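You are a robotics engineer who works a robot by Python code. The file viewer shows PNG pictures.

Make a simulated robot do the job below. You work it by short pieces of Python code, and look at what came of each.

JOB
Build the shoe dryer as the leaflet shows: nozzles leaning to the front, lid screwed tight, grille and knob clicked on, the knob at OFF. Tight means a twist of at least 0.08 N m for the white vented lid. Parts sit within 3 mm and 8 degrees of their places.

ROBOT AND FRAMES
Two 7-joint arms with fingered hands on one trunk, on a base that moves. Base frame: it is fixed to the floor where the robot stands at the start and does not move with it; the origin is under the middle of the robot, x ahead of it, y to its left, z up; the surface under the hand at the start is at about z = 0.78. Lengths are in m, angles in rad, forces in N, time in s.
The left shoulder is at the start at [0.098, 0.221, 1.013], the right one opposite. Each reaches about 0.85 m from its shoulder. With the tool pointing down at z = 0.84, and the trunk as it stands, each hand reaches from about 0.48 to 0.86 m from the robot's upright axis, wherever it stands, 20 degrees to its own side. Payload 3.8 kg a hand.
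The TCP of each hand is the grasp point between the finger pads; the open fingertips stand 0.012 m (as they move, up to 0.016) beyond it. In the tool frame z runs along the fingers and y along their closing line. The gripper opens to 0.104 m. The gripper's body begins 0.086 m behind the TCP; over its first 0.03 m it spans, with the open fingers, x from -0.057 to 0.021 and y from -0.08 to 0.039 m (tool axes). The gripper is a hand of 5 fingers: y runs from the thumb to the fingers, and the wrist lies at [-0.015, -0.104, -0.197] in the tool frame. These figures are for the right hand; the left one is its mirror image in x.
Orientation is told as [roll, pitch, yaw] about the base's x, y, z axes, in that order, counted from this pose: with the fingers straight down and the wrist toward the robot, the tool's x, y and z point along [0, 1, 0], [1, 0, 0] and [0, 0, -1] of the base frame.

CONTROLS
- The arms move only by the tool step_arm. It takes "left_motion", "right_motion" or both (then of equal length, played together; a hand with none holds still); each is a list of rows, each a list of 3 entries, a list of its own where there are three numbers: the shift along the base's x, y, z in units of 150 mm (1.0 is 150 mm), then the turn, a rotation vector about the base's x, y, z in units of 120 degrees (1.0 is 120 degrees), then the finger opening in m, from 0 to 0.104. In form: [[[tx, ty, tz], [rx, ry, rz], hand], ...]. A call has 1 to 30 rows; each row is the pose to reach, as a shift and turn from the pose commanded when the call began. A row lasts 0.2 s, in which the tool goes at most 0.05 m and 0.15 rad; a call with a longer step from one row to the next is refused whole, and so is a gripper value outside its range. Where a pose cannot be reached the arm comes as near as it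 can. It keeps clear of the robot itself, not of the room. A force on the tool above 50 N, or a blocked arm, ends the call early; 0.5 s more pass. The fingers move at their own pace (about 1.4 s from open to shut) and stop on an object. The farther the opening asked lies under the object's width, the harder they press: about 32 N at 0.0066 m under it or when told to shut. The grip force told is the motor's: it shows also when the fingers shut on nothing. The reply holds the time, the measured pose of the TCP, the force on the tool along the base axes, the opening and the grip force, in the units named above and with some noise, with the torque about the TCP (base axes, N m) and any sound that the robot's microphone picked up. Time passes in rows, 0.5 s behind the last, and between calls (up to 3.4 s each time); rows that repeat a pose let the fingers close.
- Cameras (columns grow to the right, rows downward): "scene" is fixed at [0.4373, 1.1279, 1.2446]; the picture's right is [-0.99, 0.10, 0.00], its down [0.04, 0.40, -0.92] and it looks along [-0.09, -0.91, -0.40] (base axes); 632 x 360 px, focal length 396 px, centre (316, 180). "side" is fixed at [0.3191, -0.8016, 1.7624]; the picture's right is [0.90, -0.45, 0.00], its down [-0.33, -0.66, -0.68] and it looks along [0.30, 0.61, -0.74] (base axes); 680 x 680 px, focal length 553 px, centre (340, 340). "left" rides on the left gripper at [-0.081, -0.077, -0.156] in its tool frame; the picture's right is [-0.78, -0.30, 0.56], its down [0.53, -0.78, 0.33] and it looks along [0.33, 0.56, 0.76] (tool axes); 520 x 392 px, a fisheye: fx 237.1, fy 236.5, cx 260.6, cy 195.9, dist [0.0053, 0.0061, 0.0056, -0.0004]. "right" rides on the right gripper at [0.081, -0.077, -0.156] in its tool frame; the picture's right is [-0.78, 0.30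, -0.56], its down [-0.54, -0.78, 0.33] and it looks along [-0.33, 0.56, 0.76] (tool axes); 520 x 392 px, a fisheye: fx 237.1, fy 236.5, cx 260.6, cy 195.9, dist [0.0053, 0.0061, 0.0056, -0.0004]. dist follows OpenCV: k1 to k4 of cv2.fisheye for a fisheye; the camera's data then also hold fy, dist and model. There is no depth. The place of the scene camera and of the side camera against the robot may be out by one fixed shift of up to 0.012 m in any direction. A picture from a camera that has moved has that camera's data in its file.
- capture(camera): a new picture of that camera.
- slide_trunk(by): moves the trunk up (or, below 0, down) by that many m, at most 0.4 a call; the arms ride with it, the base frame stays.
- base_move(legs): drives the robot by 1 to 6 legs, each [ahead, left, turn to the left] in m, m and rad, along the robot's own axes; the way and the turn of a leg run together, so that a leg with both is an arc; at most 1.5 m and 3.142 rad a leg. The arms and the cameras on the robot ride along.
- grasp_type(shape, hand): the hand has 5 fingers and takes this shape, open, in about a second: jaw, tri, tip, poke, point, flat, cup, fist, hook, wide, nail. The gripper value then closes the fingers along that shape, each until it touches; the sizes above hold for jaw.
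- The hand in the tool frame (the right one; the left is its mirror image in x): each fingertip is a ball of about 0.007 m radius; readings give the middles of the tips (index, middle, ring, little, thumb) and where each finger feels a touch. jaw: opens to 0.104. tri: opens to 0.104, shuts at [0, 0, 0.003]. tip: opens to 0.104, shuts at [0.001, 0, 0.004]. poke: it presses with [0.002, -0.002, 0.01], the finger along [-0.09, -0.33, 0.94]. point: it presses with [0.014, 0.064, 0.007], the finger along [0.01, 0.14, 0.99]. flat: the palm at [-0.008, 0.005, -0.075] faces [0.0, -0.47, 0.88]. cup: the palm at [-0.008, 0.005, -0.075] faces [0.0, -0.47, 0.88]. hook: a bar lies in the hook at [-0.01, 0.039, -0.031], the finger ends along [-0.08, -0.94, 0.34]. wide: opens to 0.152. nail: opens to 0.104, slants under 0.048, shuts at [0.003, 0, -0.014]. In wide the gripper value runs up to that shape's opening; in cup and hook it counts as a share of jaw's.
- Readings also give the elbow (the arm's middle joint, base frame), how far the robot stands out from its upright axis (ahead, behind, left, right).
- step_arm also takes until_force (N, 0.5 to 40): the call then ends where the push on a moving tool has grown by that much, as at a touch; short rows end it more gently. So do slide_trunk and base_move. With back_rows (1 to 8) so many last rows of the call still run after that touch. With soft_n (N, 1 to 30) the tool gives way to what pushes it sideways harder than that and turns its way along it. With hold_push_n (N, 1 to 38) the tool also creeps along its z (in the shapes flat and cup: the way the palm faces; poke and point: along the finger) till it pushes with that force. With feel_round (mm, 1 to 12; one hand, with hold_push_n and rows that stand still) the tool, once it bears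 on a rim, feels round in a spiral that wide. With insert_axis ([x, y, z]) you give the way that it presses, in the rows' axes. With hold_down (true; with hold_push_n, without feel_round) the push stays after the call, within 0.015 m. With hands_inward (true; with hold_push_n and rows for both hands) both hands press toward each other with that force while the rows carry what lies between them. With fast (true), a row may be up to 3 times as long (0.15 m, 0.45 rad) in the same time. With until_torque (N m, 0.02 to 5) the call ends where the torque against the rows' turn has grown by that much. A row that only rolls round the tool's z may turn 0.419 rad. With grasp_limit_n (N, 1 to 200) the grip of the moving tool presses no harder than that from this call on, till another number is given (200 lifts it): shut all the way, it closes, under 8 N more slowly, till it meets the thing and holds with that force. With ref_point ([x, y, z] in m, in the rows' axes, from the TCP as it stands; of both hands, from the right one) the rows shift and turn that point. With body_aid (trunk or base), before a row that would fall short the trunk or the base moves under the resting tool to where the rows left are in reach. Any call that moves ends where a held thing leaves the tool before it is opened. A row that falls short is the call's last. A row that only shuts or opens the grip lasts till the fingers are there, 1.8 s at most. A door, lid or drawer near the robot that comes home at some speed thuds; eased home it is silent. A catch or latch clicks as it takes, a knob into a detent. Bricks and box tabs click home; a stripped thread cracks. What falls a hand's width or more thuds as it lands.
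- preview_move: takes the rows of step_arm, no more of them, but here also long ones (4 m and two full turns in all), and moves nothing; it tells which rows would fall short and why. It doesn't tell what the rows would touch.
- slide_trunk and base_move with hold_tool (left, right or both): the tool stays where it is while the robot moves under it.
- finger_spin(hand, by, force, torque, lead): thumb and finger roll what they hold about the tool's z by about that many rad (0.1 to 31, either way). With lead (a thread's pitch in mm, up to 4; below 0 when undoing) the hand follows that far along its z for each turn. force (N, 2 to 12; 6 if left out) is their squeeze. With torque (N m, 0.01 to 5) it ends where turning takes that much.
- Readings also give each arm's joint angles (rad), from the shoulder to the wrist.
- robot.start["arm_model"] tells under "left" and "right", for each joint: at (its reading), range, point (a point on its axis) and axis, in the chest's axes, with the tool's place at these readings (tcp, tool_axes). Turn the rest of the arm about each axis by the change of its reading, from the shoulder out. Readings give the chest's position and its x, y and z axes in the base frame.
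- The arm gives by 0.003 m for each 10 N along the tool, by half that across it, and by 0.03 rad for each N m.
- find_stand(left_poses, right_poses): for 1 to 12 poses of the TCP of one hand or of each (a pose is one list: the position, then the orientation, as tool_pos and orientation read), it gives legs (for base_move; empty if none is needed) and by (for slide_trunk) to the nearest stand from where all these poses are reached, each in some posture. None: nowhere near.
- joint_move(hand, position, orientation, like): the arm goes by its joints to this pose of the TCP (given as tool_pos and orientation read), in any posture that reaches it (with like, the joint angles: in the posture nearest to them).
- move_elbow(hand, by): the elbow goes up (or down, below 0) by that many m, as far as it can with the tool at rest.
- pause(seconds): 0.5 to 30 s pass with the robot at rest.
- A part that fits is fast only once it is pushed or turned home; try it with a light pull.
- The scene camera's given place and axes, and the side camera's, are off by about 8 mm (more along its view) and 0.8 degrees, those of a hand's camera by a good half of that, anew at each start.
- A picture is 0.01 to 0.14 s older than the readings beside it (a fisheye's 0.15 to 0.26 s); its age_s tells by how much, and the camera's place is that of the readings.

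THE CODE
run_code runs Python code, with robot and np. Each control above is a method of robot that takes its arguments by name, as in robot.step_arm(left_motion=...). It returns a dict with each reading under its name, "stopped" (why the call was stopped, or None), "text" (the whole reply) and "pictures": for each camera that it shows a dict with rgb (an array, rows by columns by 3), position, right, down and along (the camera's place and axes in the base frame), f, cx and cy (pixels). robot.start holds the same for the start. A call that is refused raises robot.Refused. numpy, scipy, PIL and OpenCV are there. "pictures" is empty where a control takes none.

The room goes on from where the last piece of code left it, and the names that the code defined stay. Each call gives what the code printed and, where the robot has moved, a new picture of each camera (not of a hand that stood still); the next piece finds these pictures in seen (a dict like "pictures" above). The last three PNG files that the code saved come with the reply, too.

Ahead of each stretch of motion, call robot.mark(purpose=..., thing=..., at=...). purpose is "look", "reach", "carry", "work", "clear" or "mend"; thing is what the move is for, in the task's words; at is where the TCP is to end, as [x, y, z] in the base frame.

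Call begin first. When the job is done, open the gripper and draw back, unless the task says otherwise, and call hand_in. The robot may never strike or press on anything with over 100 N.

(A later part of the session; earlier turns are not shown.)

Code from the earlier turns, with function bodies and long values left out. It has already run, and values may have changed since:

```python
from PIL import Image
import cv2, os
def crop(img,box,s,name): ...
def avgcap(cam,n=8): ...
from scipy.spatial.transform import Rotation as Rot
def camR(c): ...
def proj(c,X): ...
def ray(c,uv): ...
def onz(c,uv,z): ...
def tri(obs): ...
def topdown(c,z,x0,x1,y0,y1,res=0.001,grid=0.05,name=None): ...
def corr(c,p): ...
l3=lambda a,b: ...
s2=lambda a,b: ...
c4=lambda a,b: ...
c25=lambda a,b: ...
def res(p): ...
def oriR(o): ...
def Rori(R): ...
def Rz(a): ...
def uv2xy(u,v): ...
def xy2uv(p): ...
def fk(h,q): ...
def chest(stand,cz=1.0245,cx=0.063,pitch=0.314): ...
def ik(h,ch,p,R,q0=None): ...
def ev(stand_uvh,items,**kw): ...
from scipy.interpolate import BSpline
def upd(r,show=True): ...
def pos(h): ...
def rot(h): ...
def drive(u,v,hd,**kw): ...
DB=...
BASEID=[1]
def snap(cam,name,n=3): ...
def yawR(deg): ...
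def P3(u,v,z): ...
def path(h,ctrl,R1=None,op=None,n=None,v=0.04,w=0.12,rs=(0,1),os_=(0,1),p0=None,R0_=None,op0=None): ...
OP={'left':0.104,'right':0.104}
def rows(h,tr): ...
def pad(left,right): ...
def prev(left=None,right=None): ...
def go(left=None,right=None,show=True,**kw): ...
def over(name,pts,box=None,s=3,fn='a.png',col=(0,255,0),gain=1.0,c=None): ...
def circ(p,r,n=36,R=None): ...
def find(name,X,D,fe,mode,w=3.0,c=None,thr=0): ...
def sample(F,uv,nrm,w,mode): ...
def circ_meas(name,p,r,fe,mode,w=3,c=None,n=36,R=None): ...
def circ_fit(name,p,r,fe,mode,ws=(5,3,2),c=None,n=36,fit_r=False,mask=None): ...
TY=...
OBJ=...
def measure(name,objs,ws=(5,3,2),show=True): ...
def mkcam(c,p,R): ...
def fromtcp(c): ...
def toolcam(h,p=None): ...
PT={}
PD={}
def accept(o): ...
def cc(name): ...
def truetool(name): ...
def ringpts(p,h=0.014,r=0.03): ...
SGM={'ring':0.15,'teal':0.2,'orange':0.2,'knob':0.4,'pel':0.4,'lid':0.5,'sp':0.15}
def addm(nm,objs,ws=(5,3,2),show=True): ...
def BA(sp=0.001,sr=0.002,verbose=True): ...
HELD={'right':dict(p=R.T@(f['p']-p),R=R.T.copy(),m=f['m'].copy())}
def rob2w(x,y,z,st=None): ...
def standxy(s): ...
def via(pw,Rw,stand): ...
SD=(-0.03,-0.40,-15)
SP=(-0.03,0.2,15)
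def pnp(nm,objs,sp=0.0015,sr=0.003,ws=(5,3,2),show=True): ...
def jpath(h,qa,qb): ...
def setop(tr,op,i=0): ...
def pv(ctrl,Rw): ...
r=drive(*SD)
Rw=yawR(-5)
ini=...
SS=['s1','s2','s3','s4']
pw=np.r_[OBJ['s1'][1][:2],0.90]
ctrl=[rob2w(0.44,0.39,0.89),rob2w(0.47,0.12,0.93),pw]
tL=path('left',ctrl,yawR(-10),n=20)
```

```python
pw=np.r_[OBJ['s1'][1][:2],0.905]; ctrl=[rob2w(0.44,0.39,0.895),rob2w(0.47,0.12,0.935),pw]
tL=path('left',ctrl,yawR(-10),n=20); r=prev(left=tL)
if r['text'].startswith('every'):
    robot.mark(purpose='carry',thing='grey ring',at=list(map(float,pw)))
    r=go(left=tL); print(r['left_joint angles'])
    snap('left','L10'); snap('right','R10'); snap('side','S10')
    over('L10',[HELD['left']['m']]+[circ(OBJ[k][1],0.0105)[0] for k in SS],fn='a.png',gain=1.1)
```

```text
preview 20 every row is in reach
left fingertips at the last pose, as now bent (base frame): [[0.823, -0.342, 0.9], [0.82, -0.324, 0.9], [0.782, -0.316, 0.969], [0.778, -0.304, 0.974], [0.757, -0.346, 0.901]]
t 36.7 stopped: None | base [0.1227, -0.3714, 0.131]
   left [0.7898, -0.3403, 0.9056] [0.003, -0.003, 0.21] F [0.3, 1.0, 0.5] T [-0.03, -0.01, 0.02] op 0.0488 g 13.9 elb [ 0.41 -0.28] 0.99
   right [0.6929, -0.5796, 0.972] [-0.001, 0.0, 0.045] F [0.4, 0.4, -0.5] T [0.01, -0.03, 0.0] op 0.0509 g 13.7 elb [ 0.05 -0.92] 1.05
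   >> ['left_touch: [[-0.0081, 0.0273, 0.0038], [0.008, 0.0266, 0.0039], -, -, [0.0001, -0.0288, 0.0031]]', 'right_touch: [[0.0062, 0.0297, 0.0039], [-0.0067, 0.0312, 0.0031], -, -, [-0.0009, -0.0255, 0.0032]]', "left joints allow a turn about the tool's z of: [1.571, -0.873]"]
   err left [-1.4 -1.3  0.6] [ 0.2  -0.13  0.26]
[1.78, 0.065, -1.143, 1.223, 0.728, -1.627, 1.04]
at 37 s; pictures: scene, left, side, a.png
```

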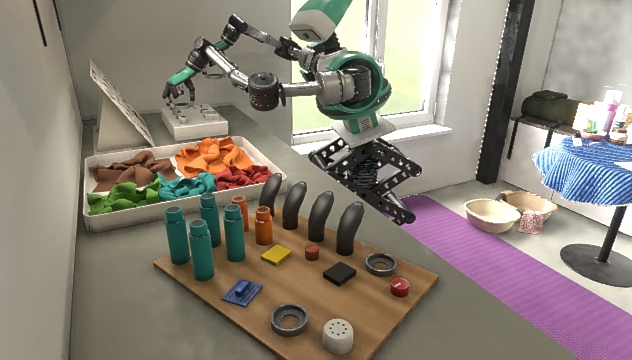

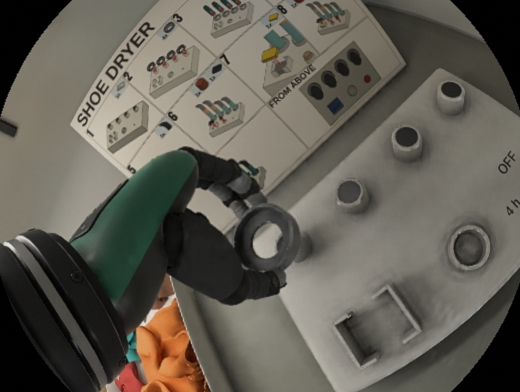

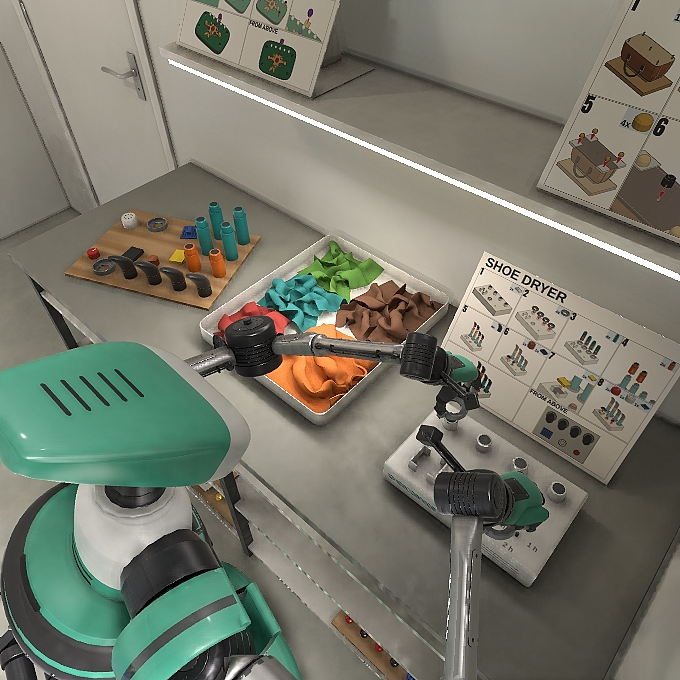

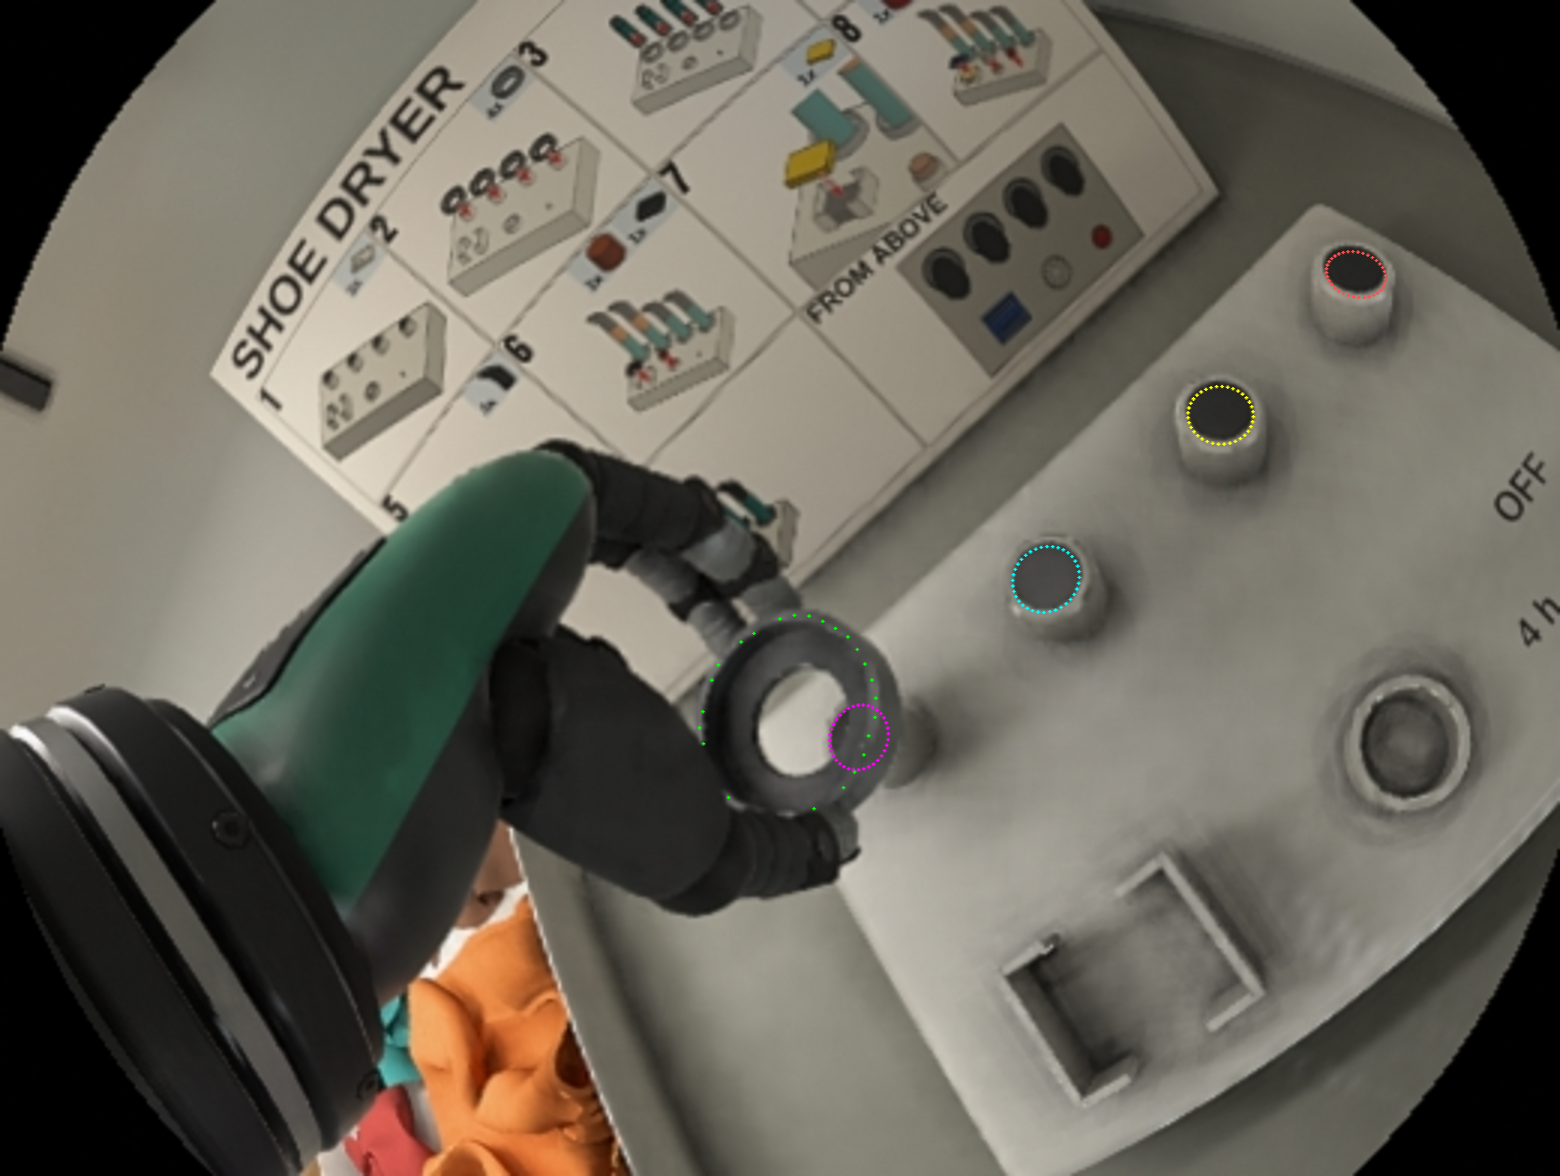

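```python
addm('L10',SS[1:])
X,e=tri([(cc('L10'),l3(1408,742)),(cc('R9'),l3(508,579)),(cc('S0'),(370+419/4,390+432/4))]); print(X,e)
TY['cup']=dict(r=0.016,fe='lum',mode='ridge'); SGM['cup']=0.25; OBJ['cup']=['cup',X]
oc=[addm(n,['cup'],ws=(3,2,2)) for n in('L10','R9','S0')]
accept(BA()); print({k:np.round(OBJ[k][1],4).tolist() for k in SS+['cup']},np.round(PD['L10']*1000,1))
TL,e1=tri([(cc('L10'),l3(210,375)),(cc('S0'),s2(969,503)),(cc('R0'),l3(1086,290))]); BR,e2=tri([(cc('L10'),l3(1220,192)),(cc('S0'),s2(1213,968)),(cc('R9'),l3(778,388))]); BL,e3=tri([(cc('R9'),l3(212,189)),(cc('S0'),s2(858,747))])
print(TL,BL,BR,e1,e2,e3)
def planeimg(nm,O,A,B,W,Hh):
    a,b=np.meshgrid((np.arange(W)+.5)/W,(np.arange(Hh)+.5)/Hh); X=O+a[...,None]*A+b[...,None]*B; uv=proj(cc(nm),X).astype(np.float32)
    return cv2.remap(DB[nm]['rgb'].astype(np.float32),uv[...,0]-.5,uv[...,1]-.5,cv2.INTER_CUBIC)
Image.fromarray(np.clip(planeimg('L10',TL,BR-BL,BL-TL,1500,1100)*1.5,0,255).astype(np.uint8)).save('a.png')
topdown(cc('L10'),OBJ['cup'][1][2],0.64,0.92,-0.64,-0.28,0.0003,0.05,'b.png')
topdown(cc('R9'),OBJ['cup'][1][2],0.64,0.92,-0.64,-0.28,0.0003,0.05,'c.png')
```

```text
L10 s2 [ 0.9 -0.6] r 0.0110 rms 0.14 frac 1.00
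L10 s3 [ 1.6 -0.5] r 0.0109 rms 0.09 frac 1.00
L10 s4 [ 2.3 -0.8] r 0.0109 rms 0.08 frac 1.00
[ 0.7389 -0.4948  0.8453] [array([-0.4,  0.9]), array([0.2, 0.2]), array([ 0.4, -0.1])]
L10 cup [ 0.1 -1.1] r 0.0158 rms 0.23 frac 0.94
R9 cup [-0.2  0.3] r 0.0166 rms 0.21 frac 0.92
S0 cup [-0.4  1.3] r 0.0166 rms 0.16 frac 1.00
cost 59.2 n 385
  left [ 1.2  2.   4.3 -3.8  0.2 -2.6]
  right [-3.8  0.4 -0.4  7.9 -6.   1.1]
  scene [ -9.    1.1  -5.6  -8.9   1.9 -10.4]
  side [ 2.4  0.2 -4.3  0.8 -4.4  1.1]
 tips [-1.9 -0.3 -2.   1.1  2.8  0.3 -0.6 -0.2 -0.  -0.7 -1.4  1.6] [-0.7 -0.1 -0.  -0.2 -0.6  0.6  0.3  0.1]
{'s1': [0.7918, -0.3392, 0.8595], 's2': [0.82, -0.41, 0.8595], 's3': [0.8487, -0.4807, 0.8595], 's4': [0.8774, -0.5514, 0.8595], 'cup': [0.7383, -0.4948, 0.8473]} [-0.   0.3  0.1  0.2 -0.1  2.4]
[ 0.9878 -0.1201  1.0474] [ 0.8532 -0.1757  0.7845] [ 1.0097 -0.5655  0.7885] [array([ 0.9, -0.6]), array([-0.9,  0.3]), array([ 0.4, -0.4])] [array([ 0. , -0.4]), array([0., 0.]), array([-0.3,  0.1])] [array([ 0.5, -0.2]), array([-0.5,  0. ])]
at 37 s; pictures: a.png, b.png, c.png
```

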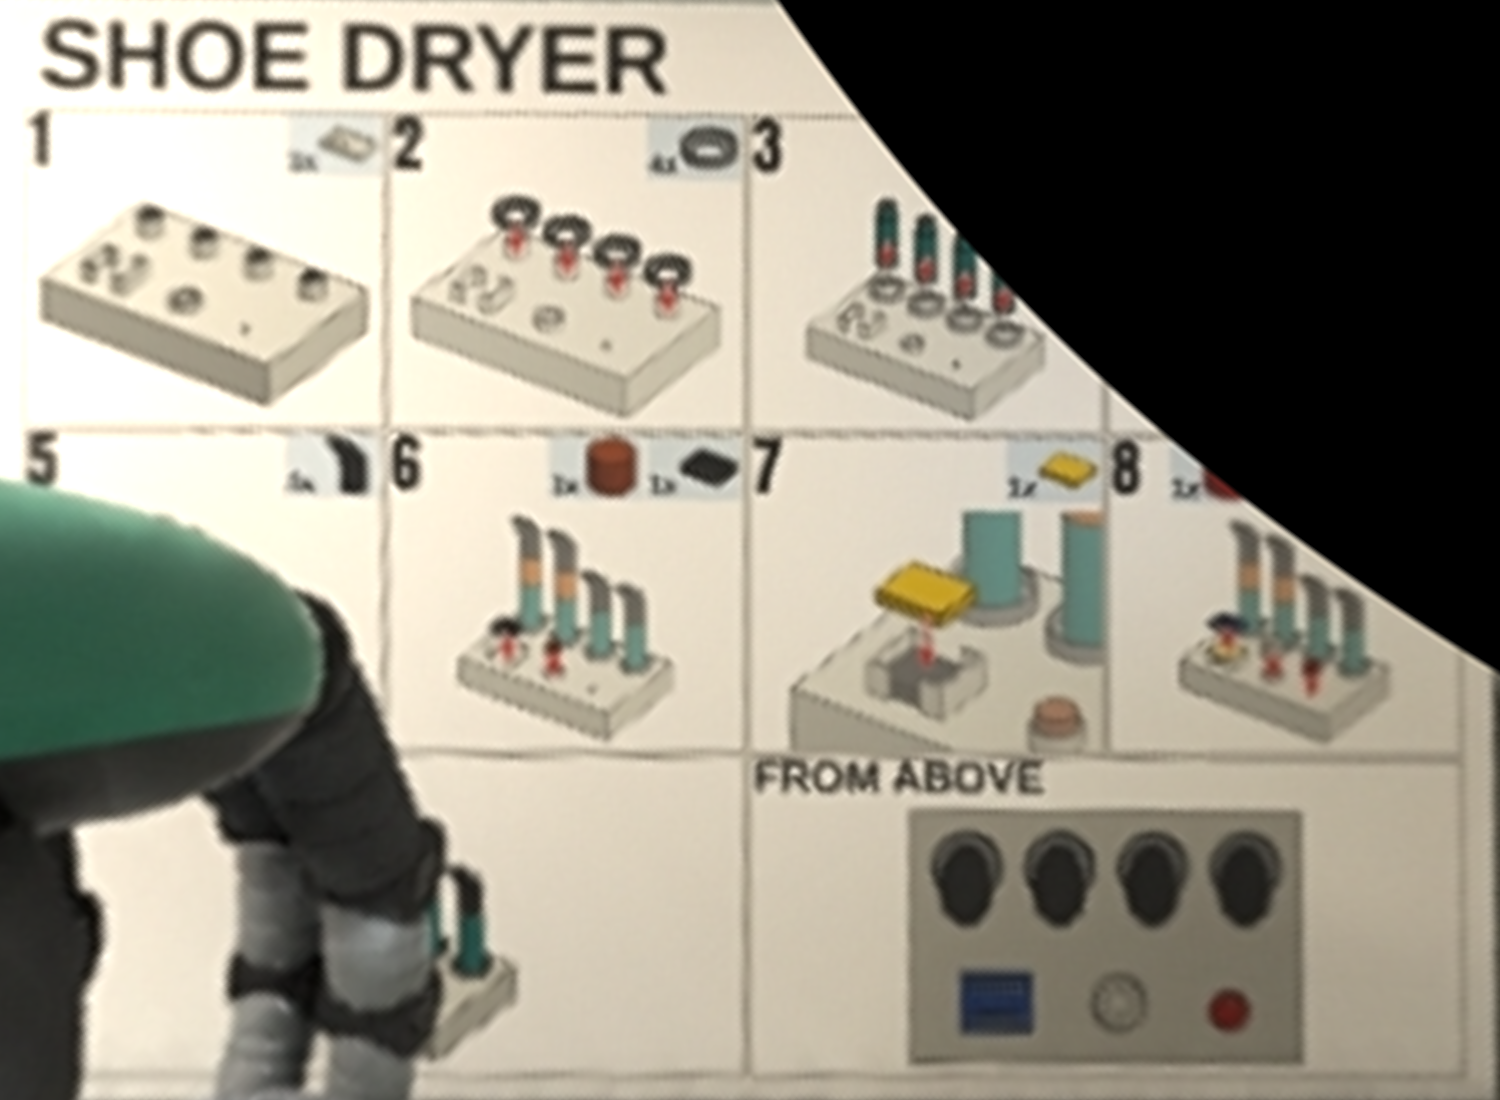

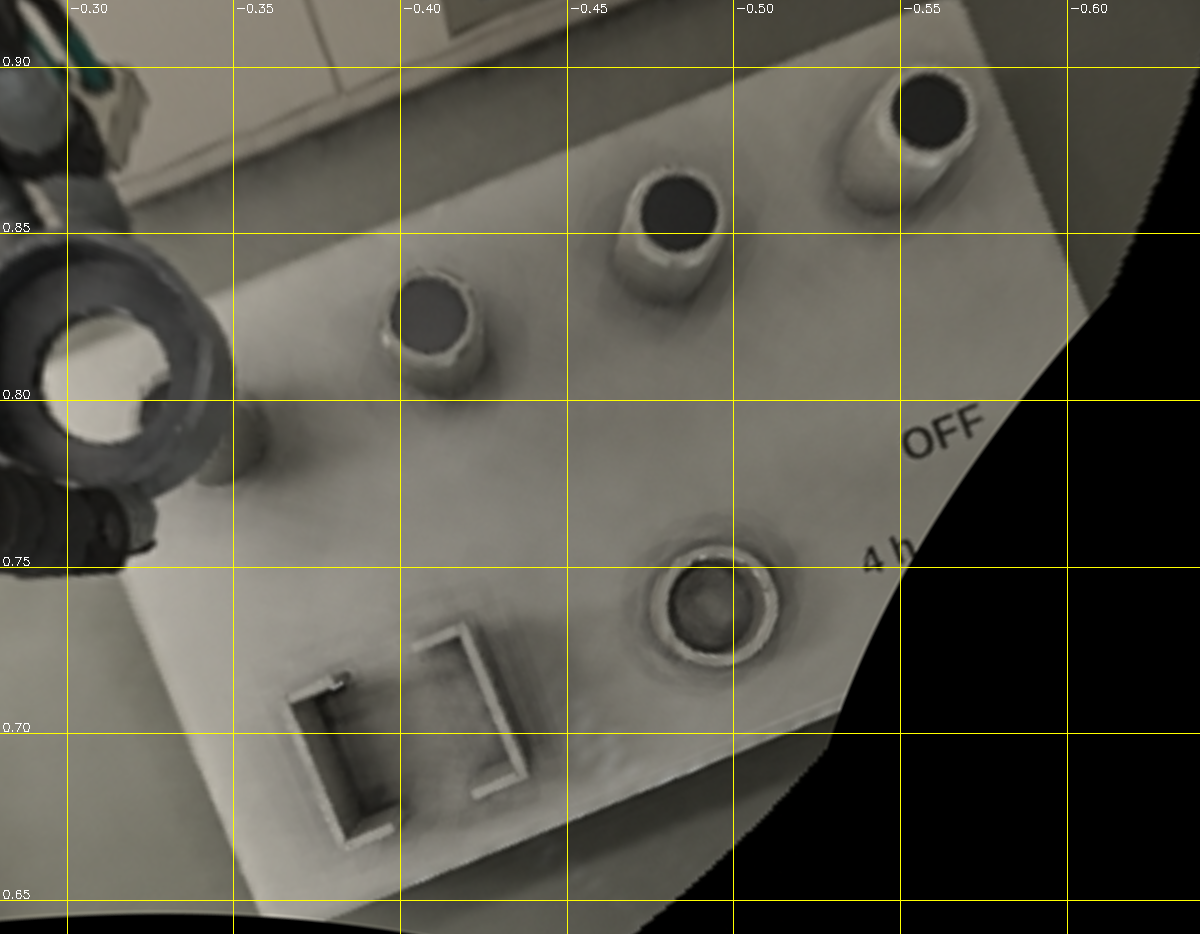

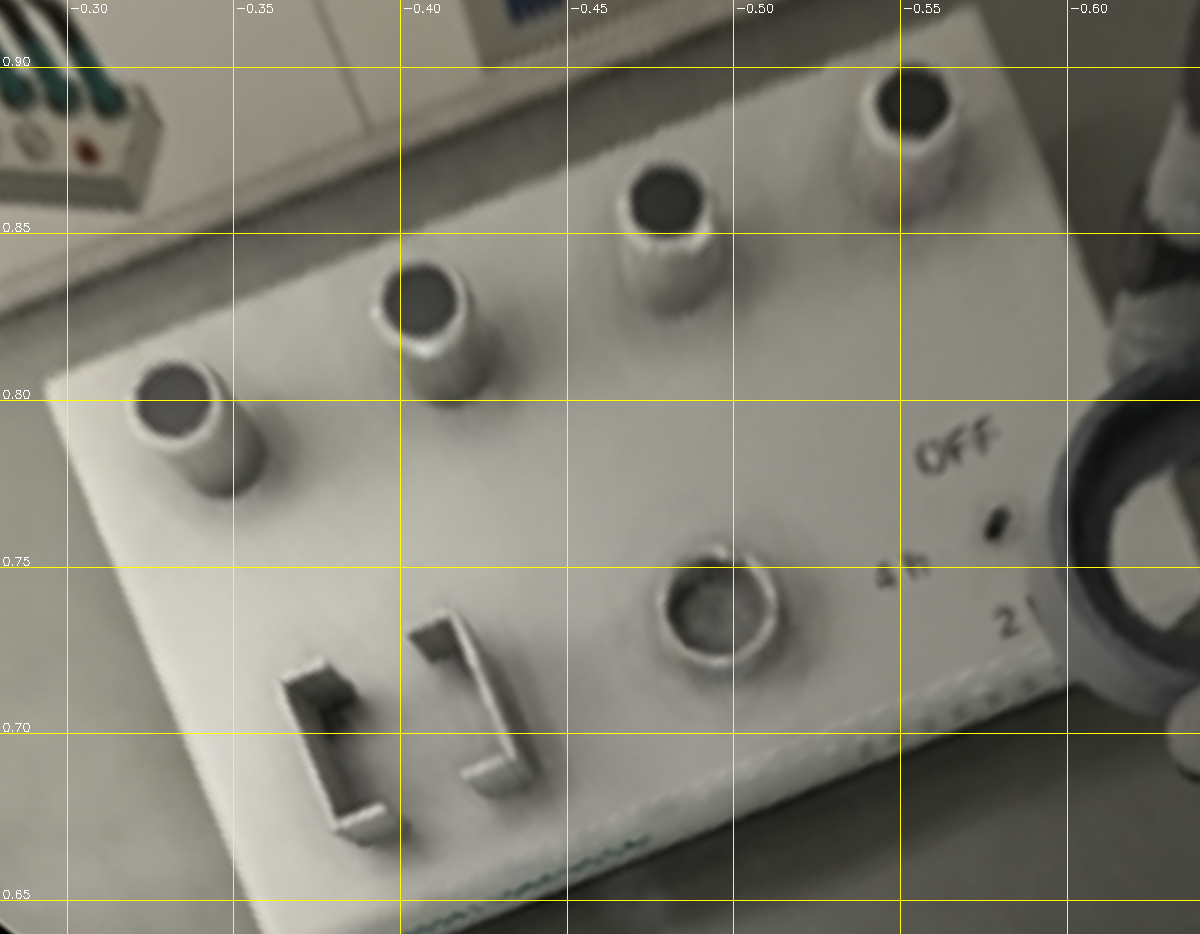

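```python
X,e=tri([(cc('L10'),l3(1520,490)),(cc('R9'),l3(688,592)),(cc('S0'),(370+620/4,390+533/4))]); print('OFF',X,e)
ZD=float(X[2])
p,R=truetool('L10'); cur=p+R@HELD['left']['p']; d=OBJ['s1'][1]-cur; print(d)
p0=pos('left'); Rr=rot('left'); dxy=np.r_[d[:2],0]
zend=ZD+0.0135-0.004
tr=[(p0+dxy-[0,0,z],Rr,0.045) for z in np.linspace(0,cur[2]-zend,9)[1:]]
robot.mark(purpose='carry',thing='grey ring',at=list(map(float,tr[-1][0])))
r=go(left=tr,until_force=3)
snap('left','L11'); p,R=pnp('L11',['s2','s3','s4','cup']); print('ring top',p+R@HELD['left']['p'])
over('L11',[HELD['left']['m']]+[circ(OBJ[k][1],0.0105)[0] for k in SS],box=(180,130,400,330),s=5,fn='a.png',gain=1.3)
```

```text
OFF [ 0.7941 -0.5698  0.8343] [array([ 0.1, -0.4]), array([-0.2, -0. ]), array([-0. ,  0.1])]
[ 0.0029  0.0011 -0.0465]
t 39.0 stopped: stopped in row 6 (left hand): the force on the tool changed by as much as was asked; the commanded pose now lies on the row's line, as far along as the tool got | base [0.1227, -0.3714, 0.131]
   left [0.7947, -0.3391, 0.8708] [0.001, -0.004, 0.21] F [-0.5, -0.3, 1.0] T [-0.01, 0.07, 0.02] op 0.0486 g 13.9 elb [ 0.41 -0.28] 0.98
   right [0.6929, -0.5799, 0.9718] [-0.001, 0.0, 0.045] F [-0.9, -1.2, -0.2] T [-0.02, 0.01, -0.01] op 0.0508 g 14.0 elb [ 0.05 -0.92] 1.05
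   >> ['left_touch: [[-0.0076, 0.0276, 0.0041], [0.0086, 0.0269, 0.0037], -, -, [0.0006, -0.0303, 0.0027]]', 'right_touch: [[0.0066, 0.0295, 0.005], [-0.0064, 0.0295, 0.0036], -, -, [0.001, -0.0256, 0.0031]]', "left joints allow a turn about the tool's z of: [1.571, -0.873]", "stopped in row 6 (left hand): the force on the tool changed by as much as was asked; the commanded pose now lies on the row's line, as far along as the tool got"]
   err left [ 2.   0.1 27.5] [-0.1  -0.08 -0.  ]
L11 pd [-0.6 -0.3  0.7  4.6  0.  -3.9] res {'s2': 0.17, 's3': 0.19, 's4': 0.28, 'cup': 0.58} off [1.4 0.4 0. ]
ring top [ 0.7953 -0.339   0.8713]
at 39 s; pictures: scene, left, side, a.png
```

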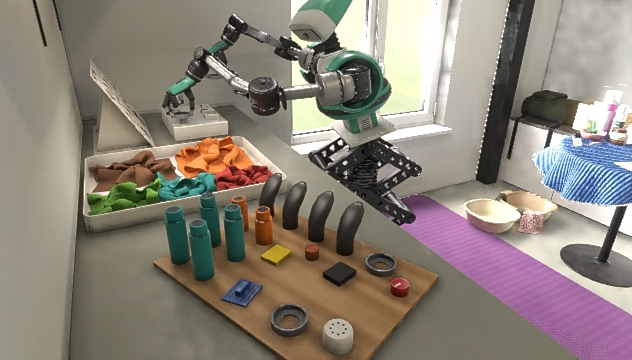

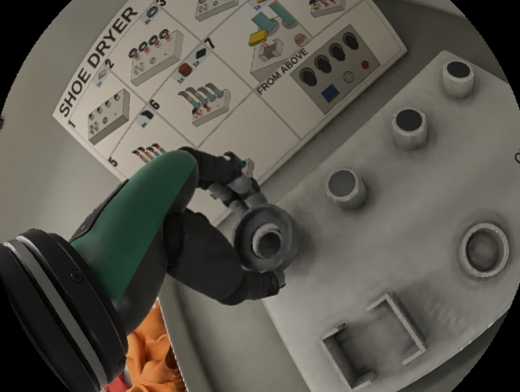

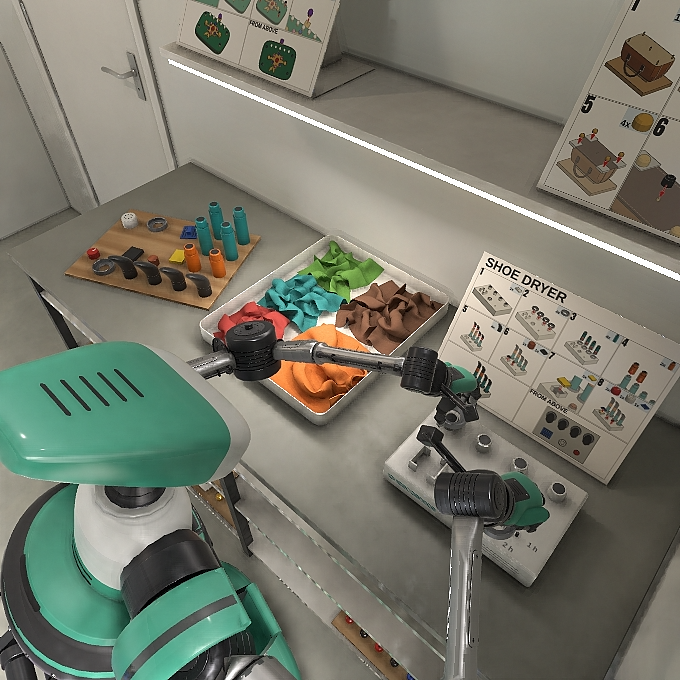

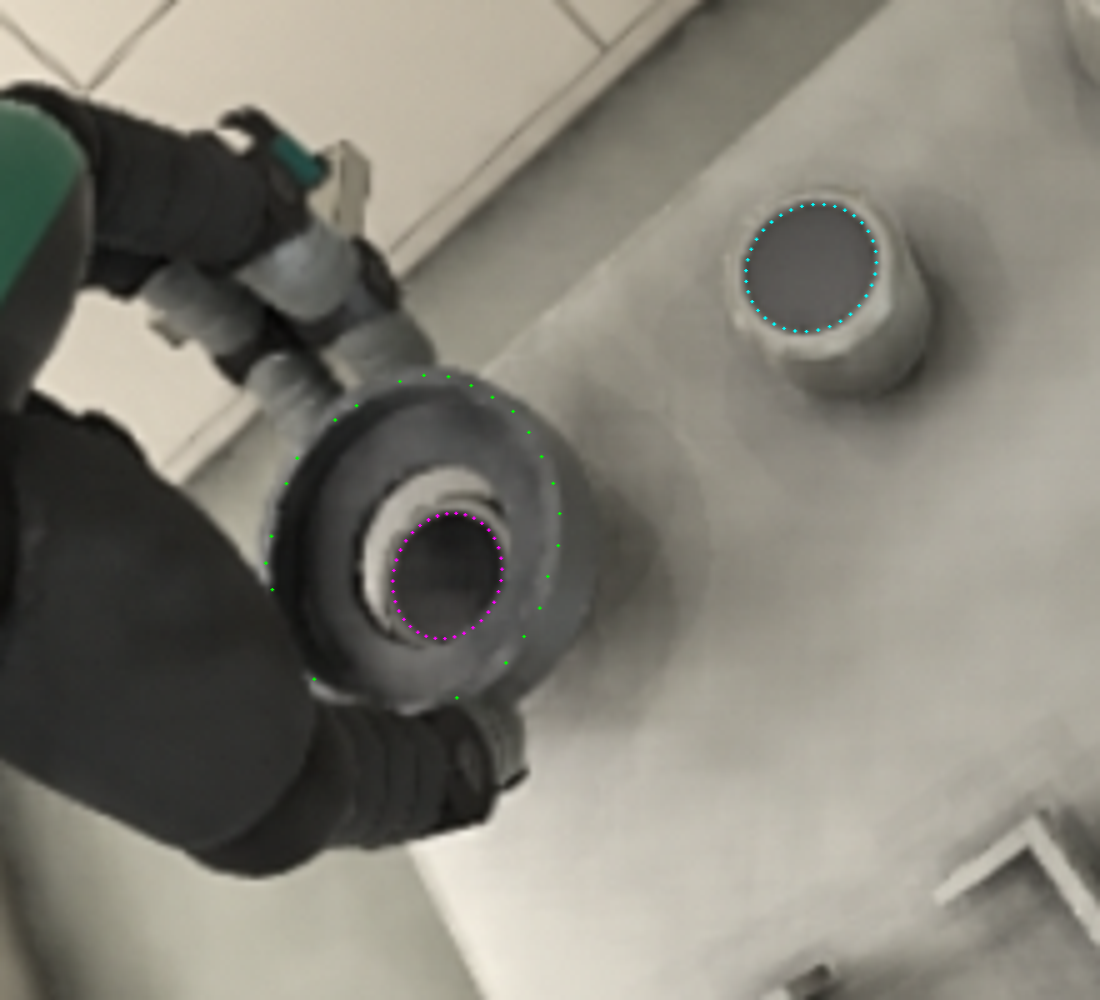

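```python
p,R=pnp('L11',['s1','s2','s3','s4','cup']); cur=p+R@HELD['left']['p']; d=OBJ['s1'][1]-cur; print(d)
p0=pos('left'); Rr=rot('left'); dxy=np.r_[d[:2],0]
tr=[(p0+dxy*0.5+[0,0,0.001],Rr,0.045),(p0+dxy+[0,0,0.001],Rr,0.045)]+[(p0+dxy-[0,0,z],Rr,0.045) for z in np.linspace(0,cur[2]-zend,7)[1:]]
robot.mark(purpose='carry',thing='grey ring',at=list(map(float,tr[-1][0])))
r=go(left=tr,until_force=4)
snap('left','L12'); p,R=pnp('L12',['s1','s2','s3','s4','cup']); print('ring top',p+R@HELD['left']['p'])
over('L12',[HELD['left']['m']]+[circ(OBJ[k][1],0.0105)[0] for k in SS],box=(180,130,400,330),s=5,fn='a.png',gain=1.3)
```

```text
L11 pd [-0.6 -0.2  0.6  4.5 -0.1 -4.5] res {'s1': 0.07, 's2': 0.13, 's3': 0.19, 's4': 0.25, 'cup': 0.64} off [ 1.3  0.3 -0. ]
[-0.0035 -0.0002 -0.0118]
t 41.4 stopped: stopped in row 8 (left hand): the force on the tool changed by as much as was asked; the commanded pose now lies on the row's line, as far along as the tool got | base [0.1227, -0.3714, 0.131]
   left [0.7899, -0.3393, 0.8474] [0.001, -0.004, 0.21] F [0.0, -3.0, 2.1] T [-0.04, -0.01, -0.03] op 0.0486 g 14.2 elb [ 0.41 -0.27] 0.97
   right [0.6928, -0.5792, 0.9708] [-0.001, 0.0, 0.045] F [-0.2, 0.7, 0.2] T [-0.01, 0.0, -0.02] op 0.0508 g 14.3 elb [ 0.05 -0.92] 1.05
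   >> ['left_touch: [[-0.0082, 0.0271, 0.0039], [0.0082, 0.027, 0.0036], -, -, [-0.0003, -0.0298, 0.0021]]', 'right_touch: [[0.0068, 0.0306, 0.0052], [-0.0072, 0.0303, 0.0038], -, -, [0.0013, -0.0257, 0.0026]]', "left joints allow a turn about the tool's z of: [1.745, -0.873]", "stopped in row 8 (left hand): the force on the tool changed by as much as was asked; the commanded pose now lies on the row's line, as far along as the tool got"]
   err left [-1.3 -0.   4.1] [0. 0. 0.]
L12 pd [-0.7 -2.3  1.1 -1.5  0.1 -2.9] res {'s1': 0.22, 's2': 0.2, 's3': 0.1, 's4': 0.16, 'cup': 0.22} off [2.3 0.3 0.2]
ring top [ 0.7914 -0.3393  0.8481]
at 41 s; pictures: scene, left, side, a.png
```

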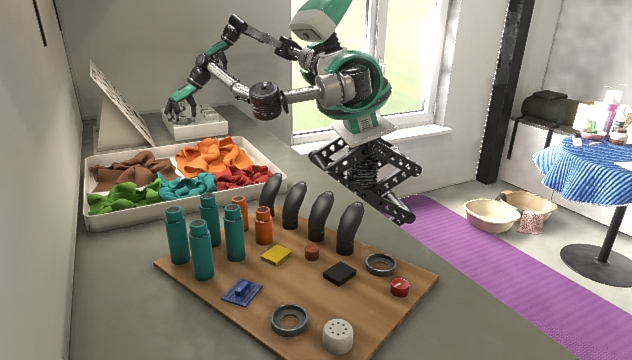

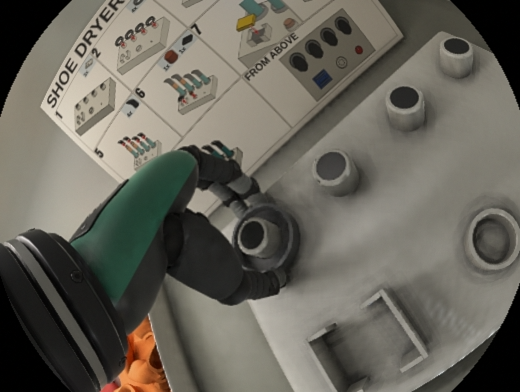

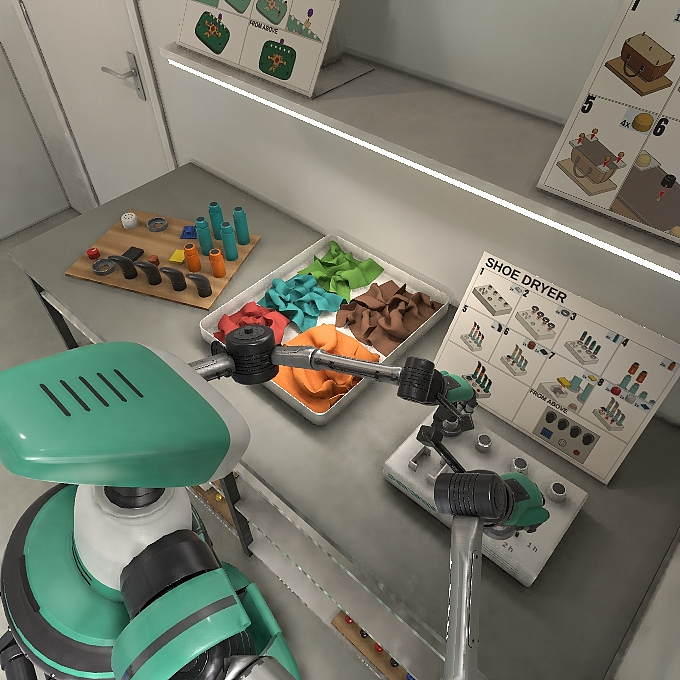

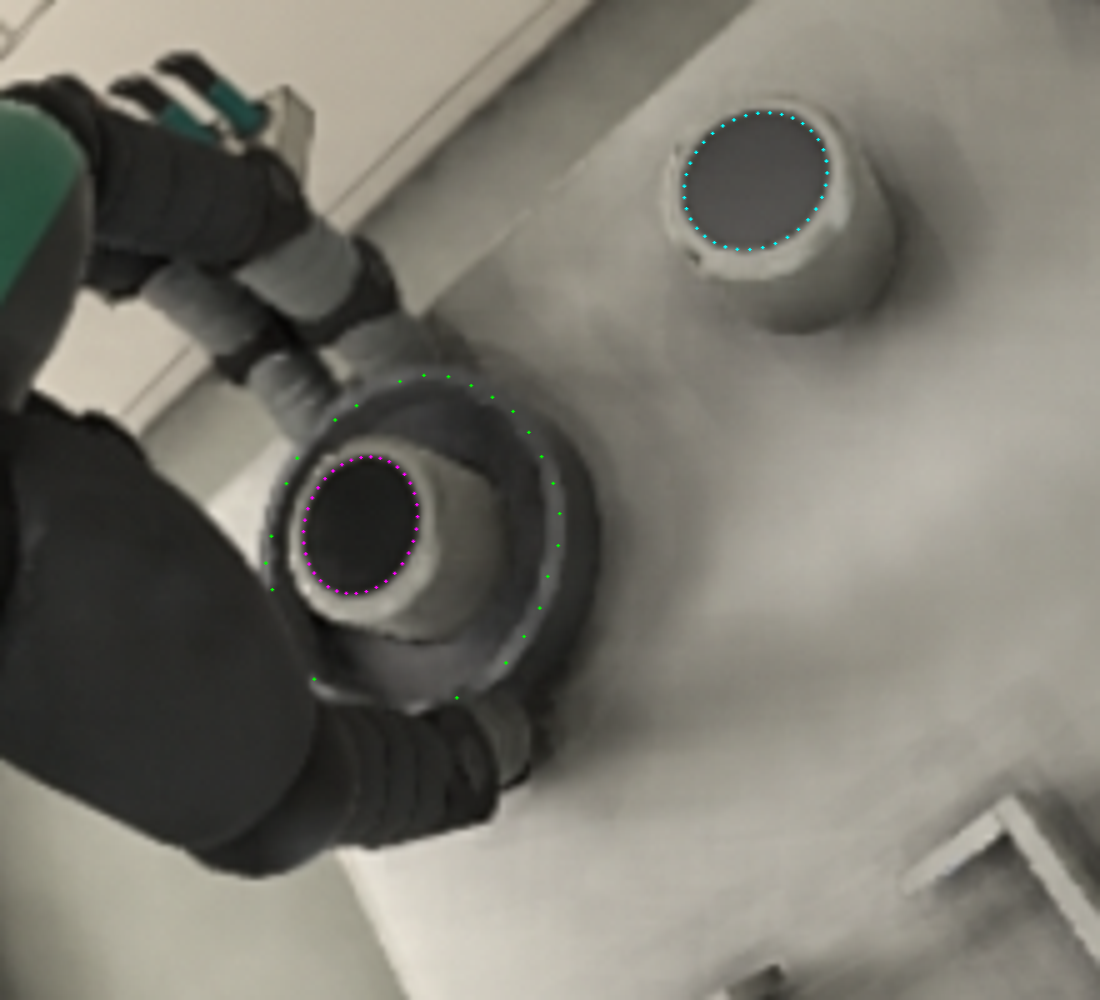

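```python
def prof(n):
    t=(np.arange(n)+0.5)/n; v=np.minimum(np.minimum(t/0.2,1),((1-t)/0.45)**1.4); v=np.maximum(v,1e-3); e=np.cumsum(v); return e/e[-1]
def path(h,ctrl,R1=None,op=None,n=None,v=0.046,w=0.14,rs=(0,1),oi=0,p0=None,R0_=None,op0=None):
    p0=pos(h) if p0 is None else np.array(p0); Ra=rot(h) if R0_ is None else R0_; R1=Ra if R1 is None else R1
    op0=OP[h] if op0 is None else op0; op=op0 if op is None else op
    C=np.array([p0]+[np.array(c,float) for c in ctrl]); k=min(2,len(C)-1)
    kn=np.r_[[0]*k,np.linspace(0,1,len(C)-k+1),[1]*k]; D=BSpline(kn,C,k)(np.linspace(0,1,400))
    s=np.r_[0,np.cumsum(np.linalg.norm(np.diff(D,axis=0),axis=1))]; L=s[-1]
    rv=Rot.from_matrix(R1@Ra.T).as_rotvec(); A=np.linalg.norm(rv)
    if n is None:
        n=4
        while np.max(np.diff(np.r_[0,prof(n)]))*max(L/v,A/w/(rs[1]-rs[0]))>1: n+=1
    out=[]
    for i,x in enumerate(prof(n)):
        p=np.array([np.interp(x*L,s,D[:,j]) for j in range(3)]) if L>1e-9 else p0
        a=np.clip((x-rs[0])/(rs[1]-rs[0]),0,1)
        out.append((p,Rot.from_rotvec(rv*a).as_matrix()@Ra,op if x>=oi else op0))
    return out
def stay(h,n=1,op=None): return [(pos(h),rot(h),OP[h] if op is None else op)]*n
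def over_target(h,X,Rt):
    """TCP position that puts the held thing's reference point at X with tool orientation Rt"""
    return np.array(X)-Rt@HELD[h]['p']
p0=pos('left'); pw,Rw=via(np.r_[OBJ['r4'][1][:2],0.96],yawR(10),SP)
tL=stay('left',1,0.074)+path('left',[p0+[0,0,0.11],pw],Rw,0.074,rs=(0.2,1),op0=0.074)
Rt=yawR(-10); g=over_target('right',OBJ['s4'][1]+[0,0,0.025],Rt)
tR=stay('right',3)+path('right',[g+[0,0,0.07],g],Rt,n=12)
r=prev(tL,tR)
robot.mark(purpose='carry',thing='grey ring',at=list(map(float,g)))
r=go(tL,tR); print(r['right_joint angles'])
snap('right','R13'); snap('left','L13'); p,R=pnp('R13',['s1','s2','s3','cup']); cur=p+R@HELD['right']['p']; print('ring top',cur,OBJ['s4'][1]-cur)
over('R13',[HELD['right']['m']]+[circ(OBJ[k][1],0.0105)[0] for k in SS],fn='a.png',gain=1.3)
```

```text
preview 15 every row is in reach
left fingertips at the last pose, as now bent (base frame): [[0.643, -0.246, 0.955], [0.642, -0.228, 0.955], [0.607, -0.213, 1.025], [0.604, -0.201, 1.03], [0.576, -0.24, 0.957]]
right fingertips at the last pose, as now bent (base frame): [[0.906, -0.537, 0.88], [0.91, -0.553, 0.881], [0.875, -0.577, 0.95], [0.877, -0.589, 0.956], [0.844, -0.557, 0.882]]
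t 45.6 stopped: None | base [0.1227, -0.3714, 0.131]
   left [0.6118, -0.2373, 0.9599] [0.004, 0.001, 0.044] F [0.4, 0.4, -0.6] T [-0.02, -0.01, 0.01] op 0.0749 g 0.0 elb [ 0.4 -0.1] 1.02
   right [0.8751, -0.5525, 0.8842] [-0.004, -0.002, 0.206] F [0.5, -0.3, -0.1] T [0.0, 0.0, 0.01] op 0.0506 g 14.3 elb [ 0.18 -0.87] 1.03
   >> ['right_touch: [[0.0081, 0.0301, 0.0039], [-0.0081, 0.0306, 0.0041], -, -, [0.0002, -0.0254, 0.0025]]', "left joints allow a turn about the tool's z of: [3.665, -2.443]", "right joints allow a turn about the tool's z of: [1.571, -0.175]"]
   err left [ 1.3  1.7 -0.1] [0.23 0.07 0.02]
   err right [ 0.3 -1.2 -0.2] [-0.2  -0.16  0.03]
[1.958, 0.84, -1.485, 1.304, -1.822, 1.126, -2.707]
R13 pd [-0.2 -2.8 -0.5 -1.  -0.   6. ] res {'s1': 0.25, 's2': 0.18, 's3': 0.07, 'cup': 0.21} off [1.2 2.2 1. ]
ring top [ 0.8789 -0.5505  0.8853] [-0.0015 -0.0009 -0.0259]
at 46 s; pictures: scene, right, left, side, a.png
```

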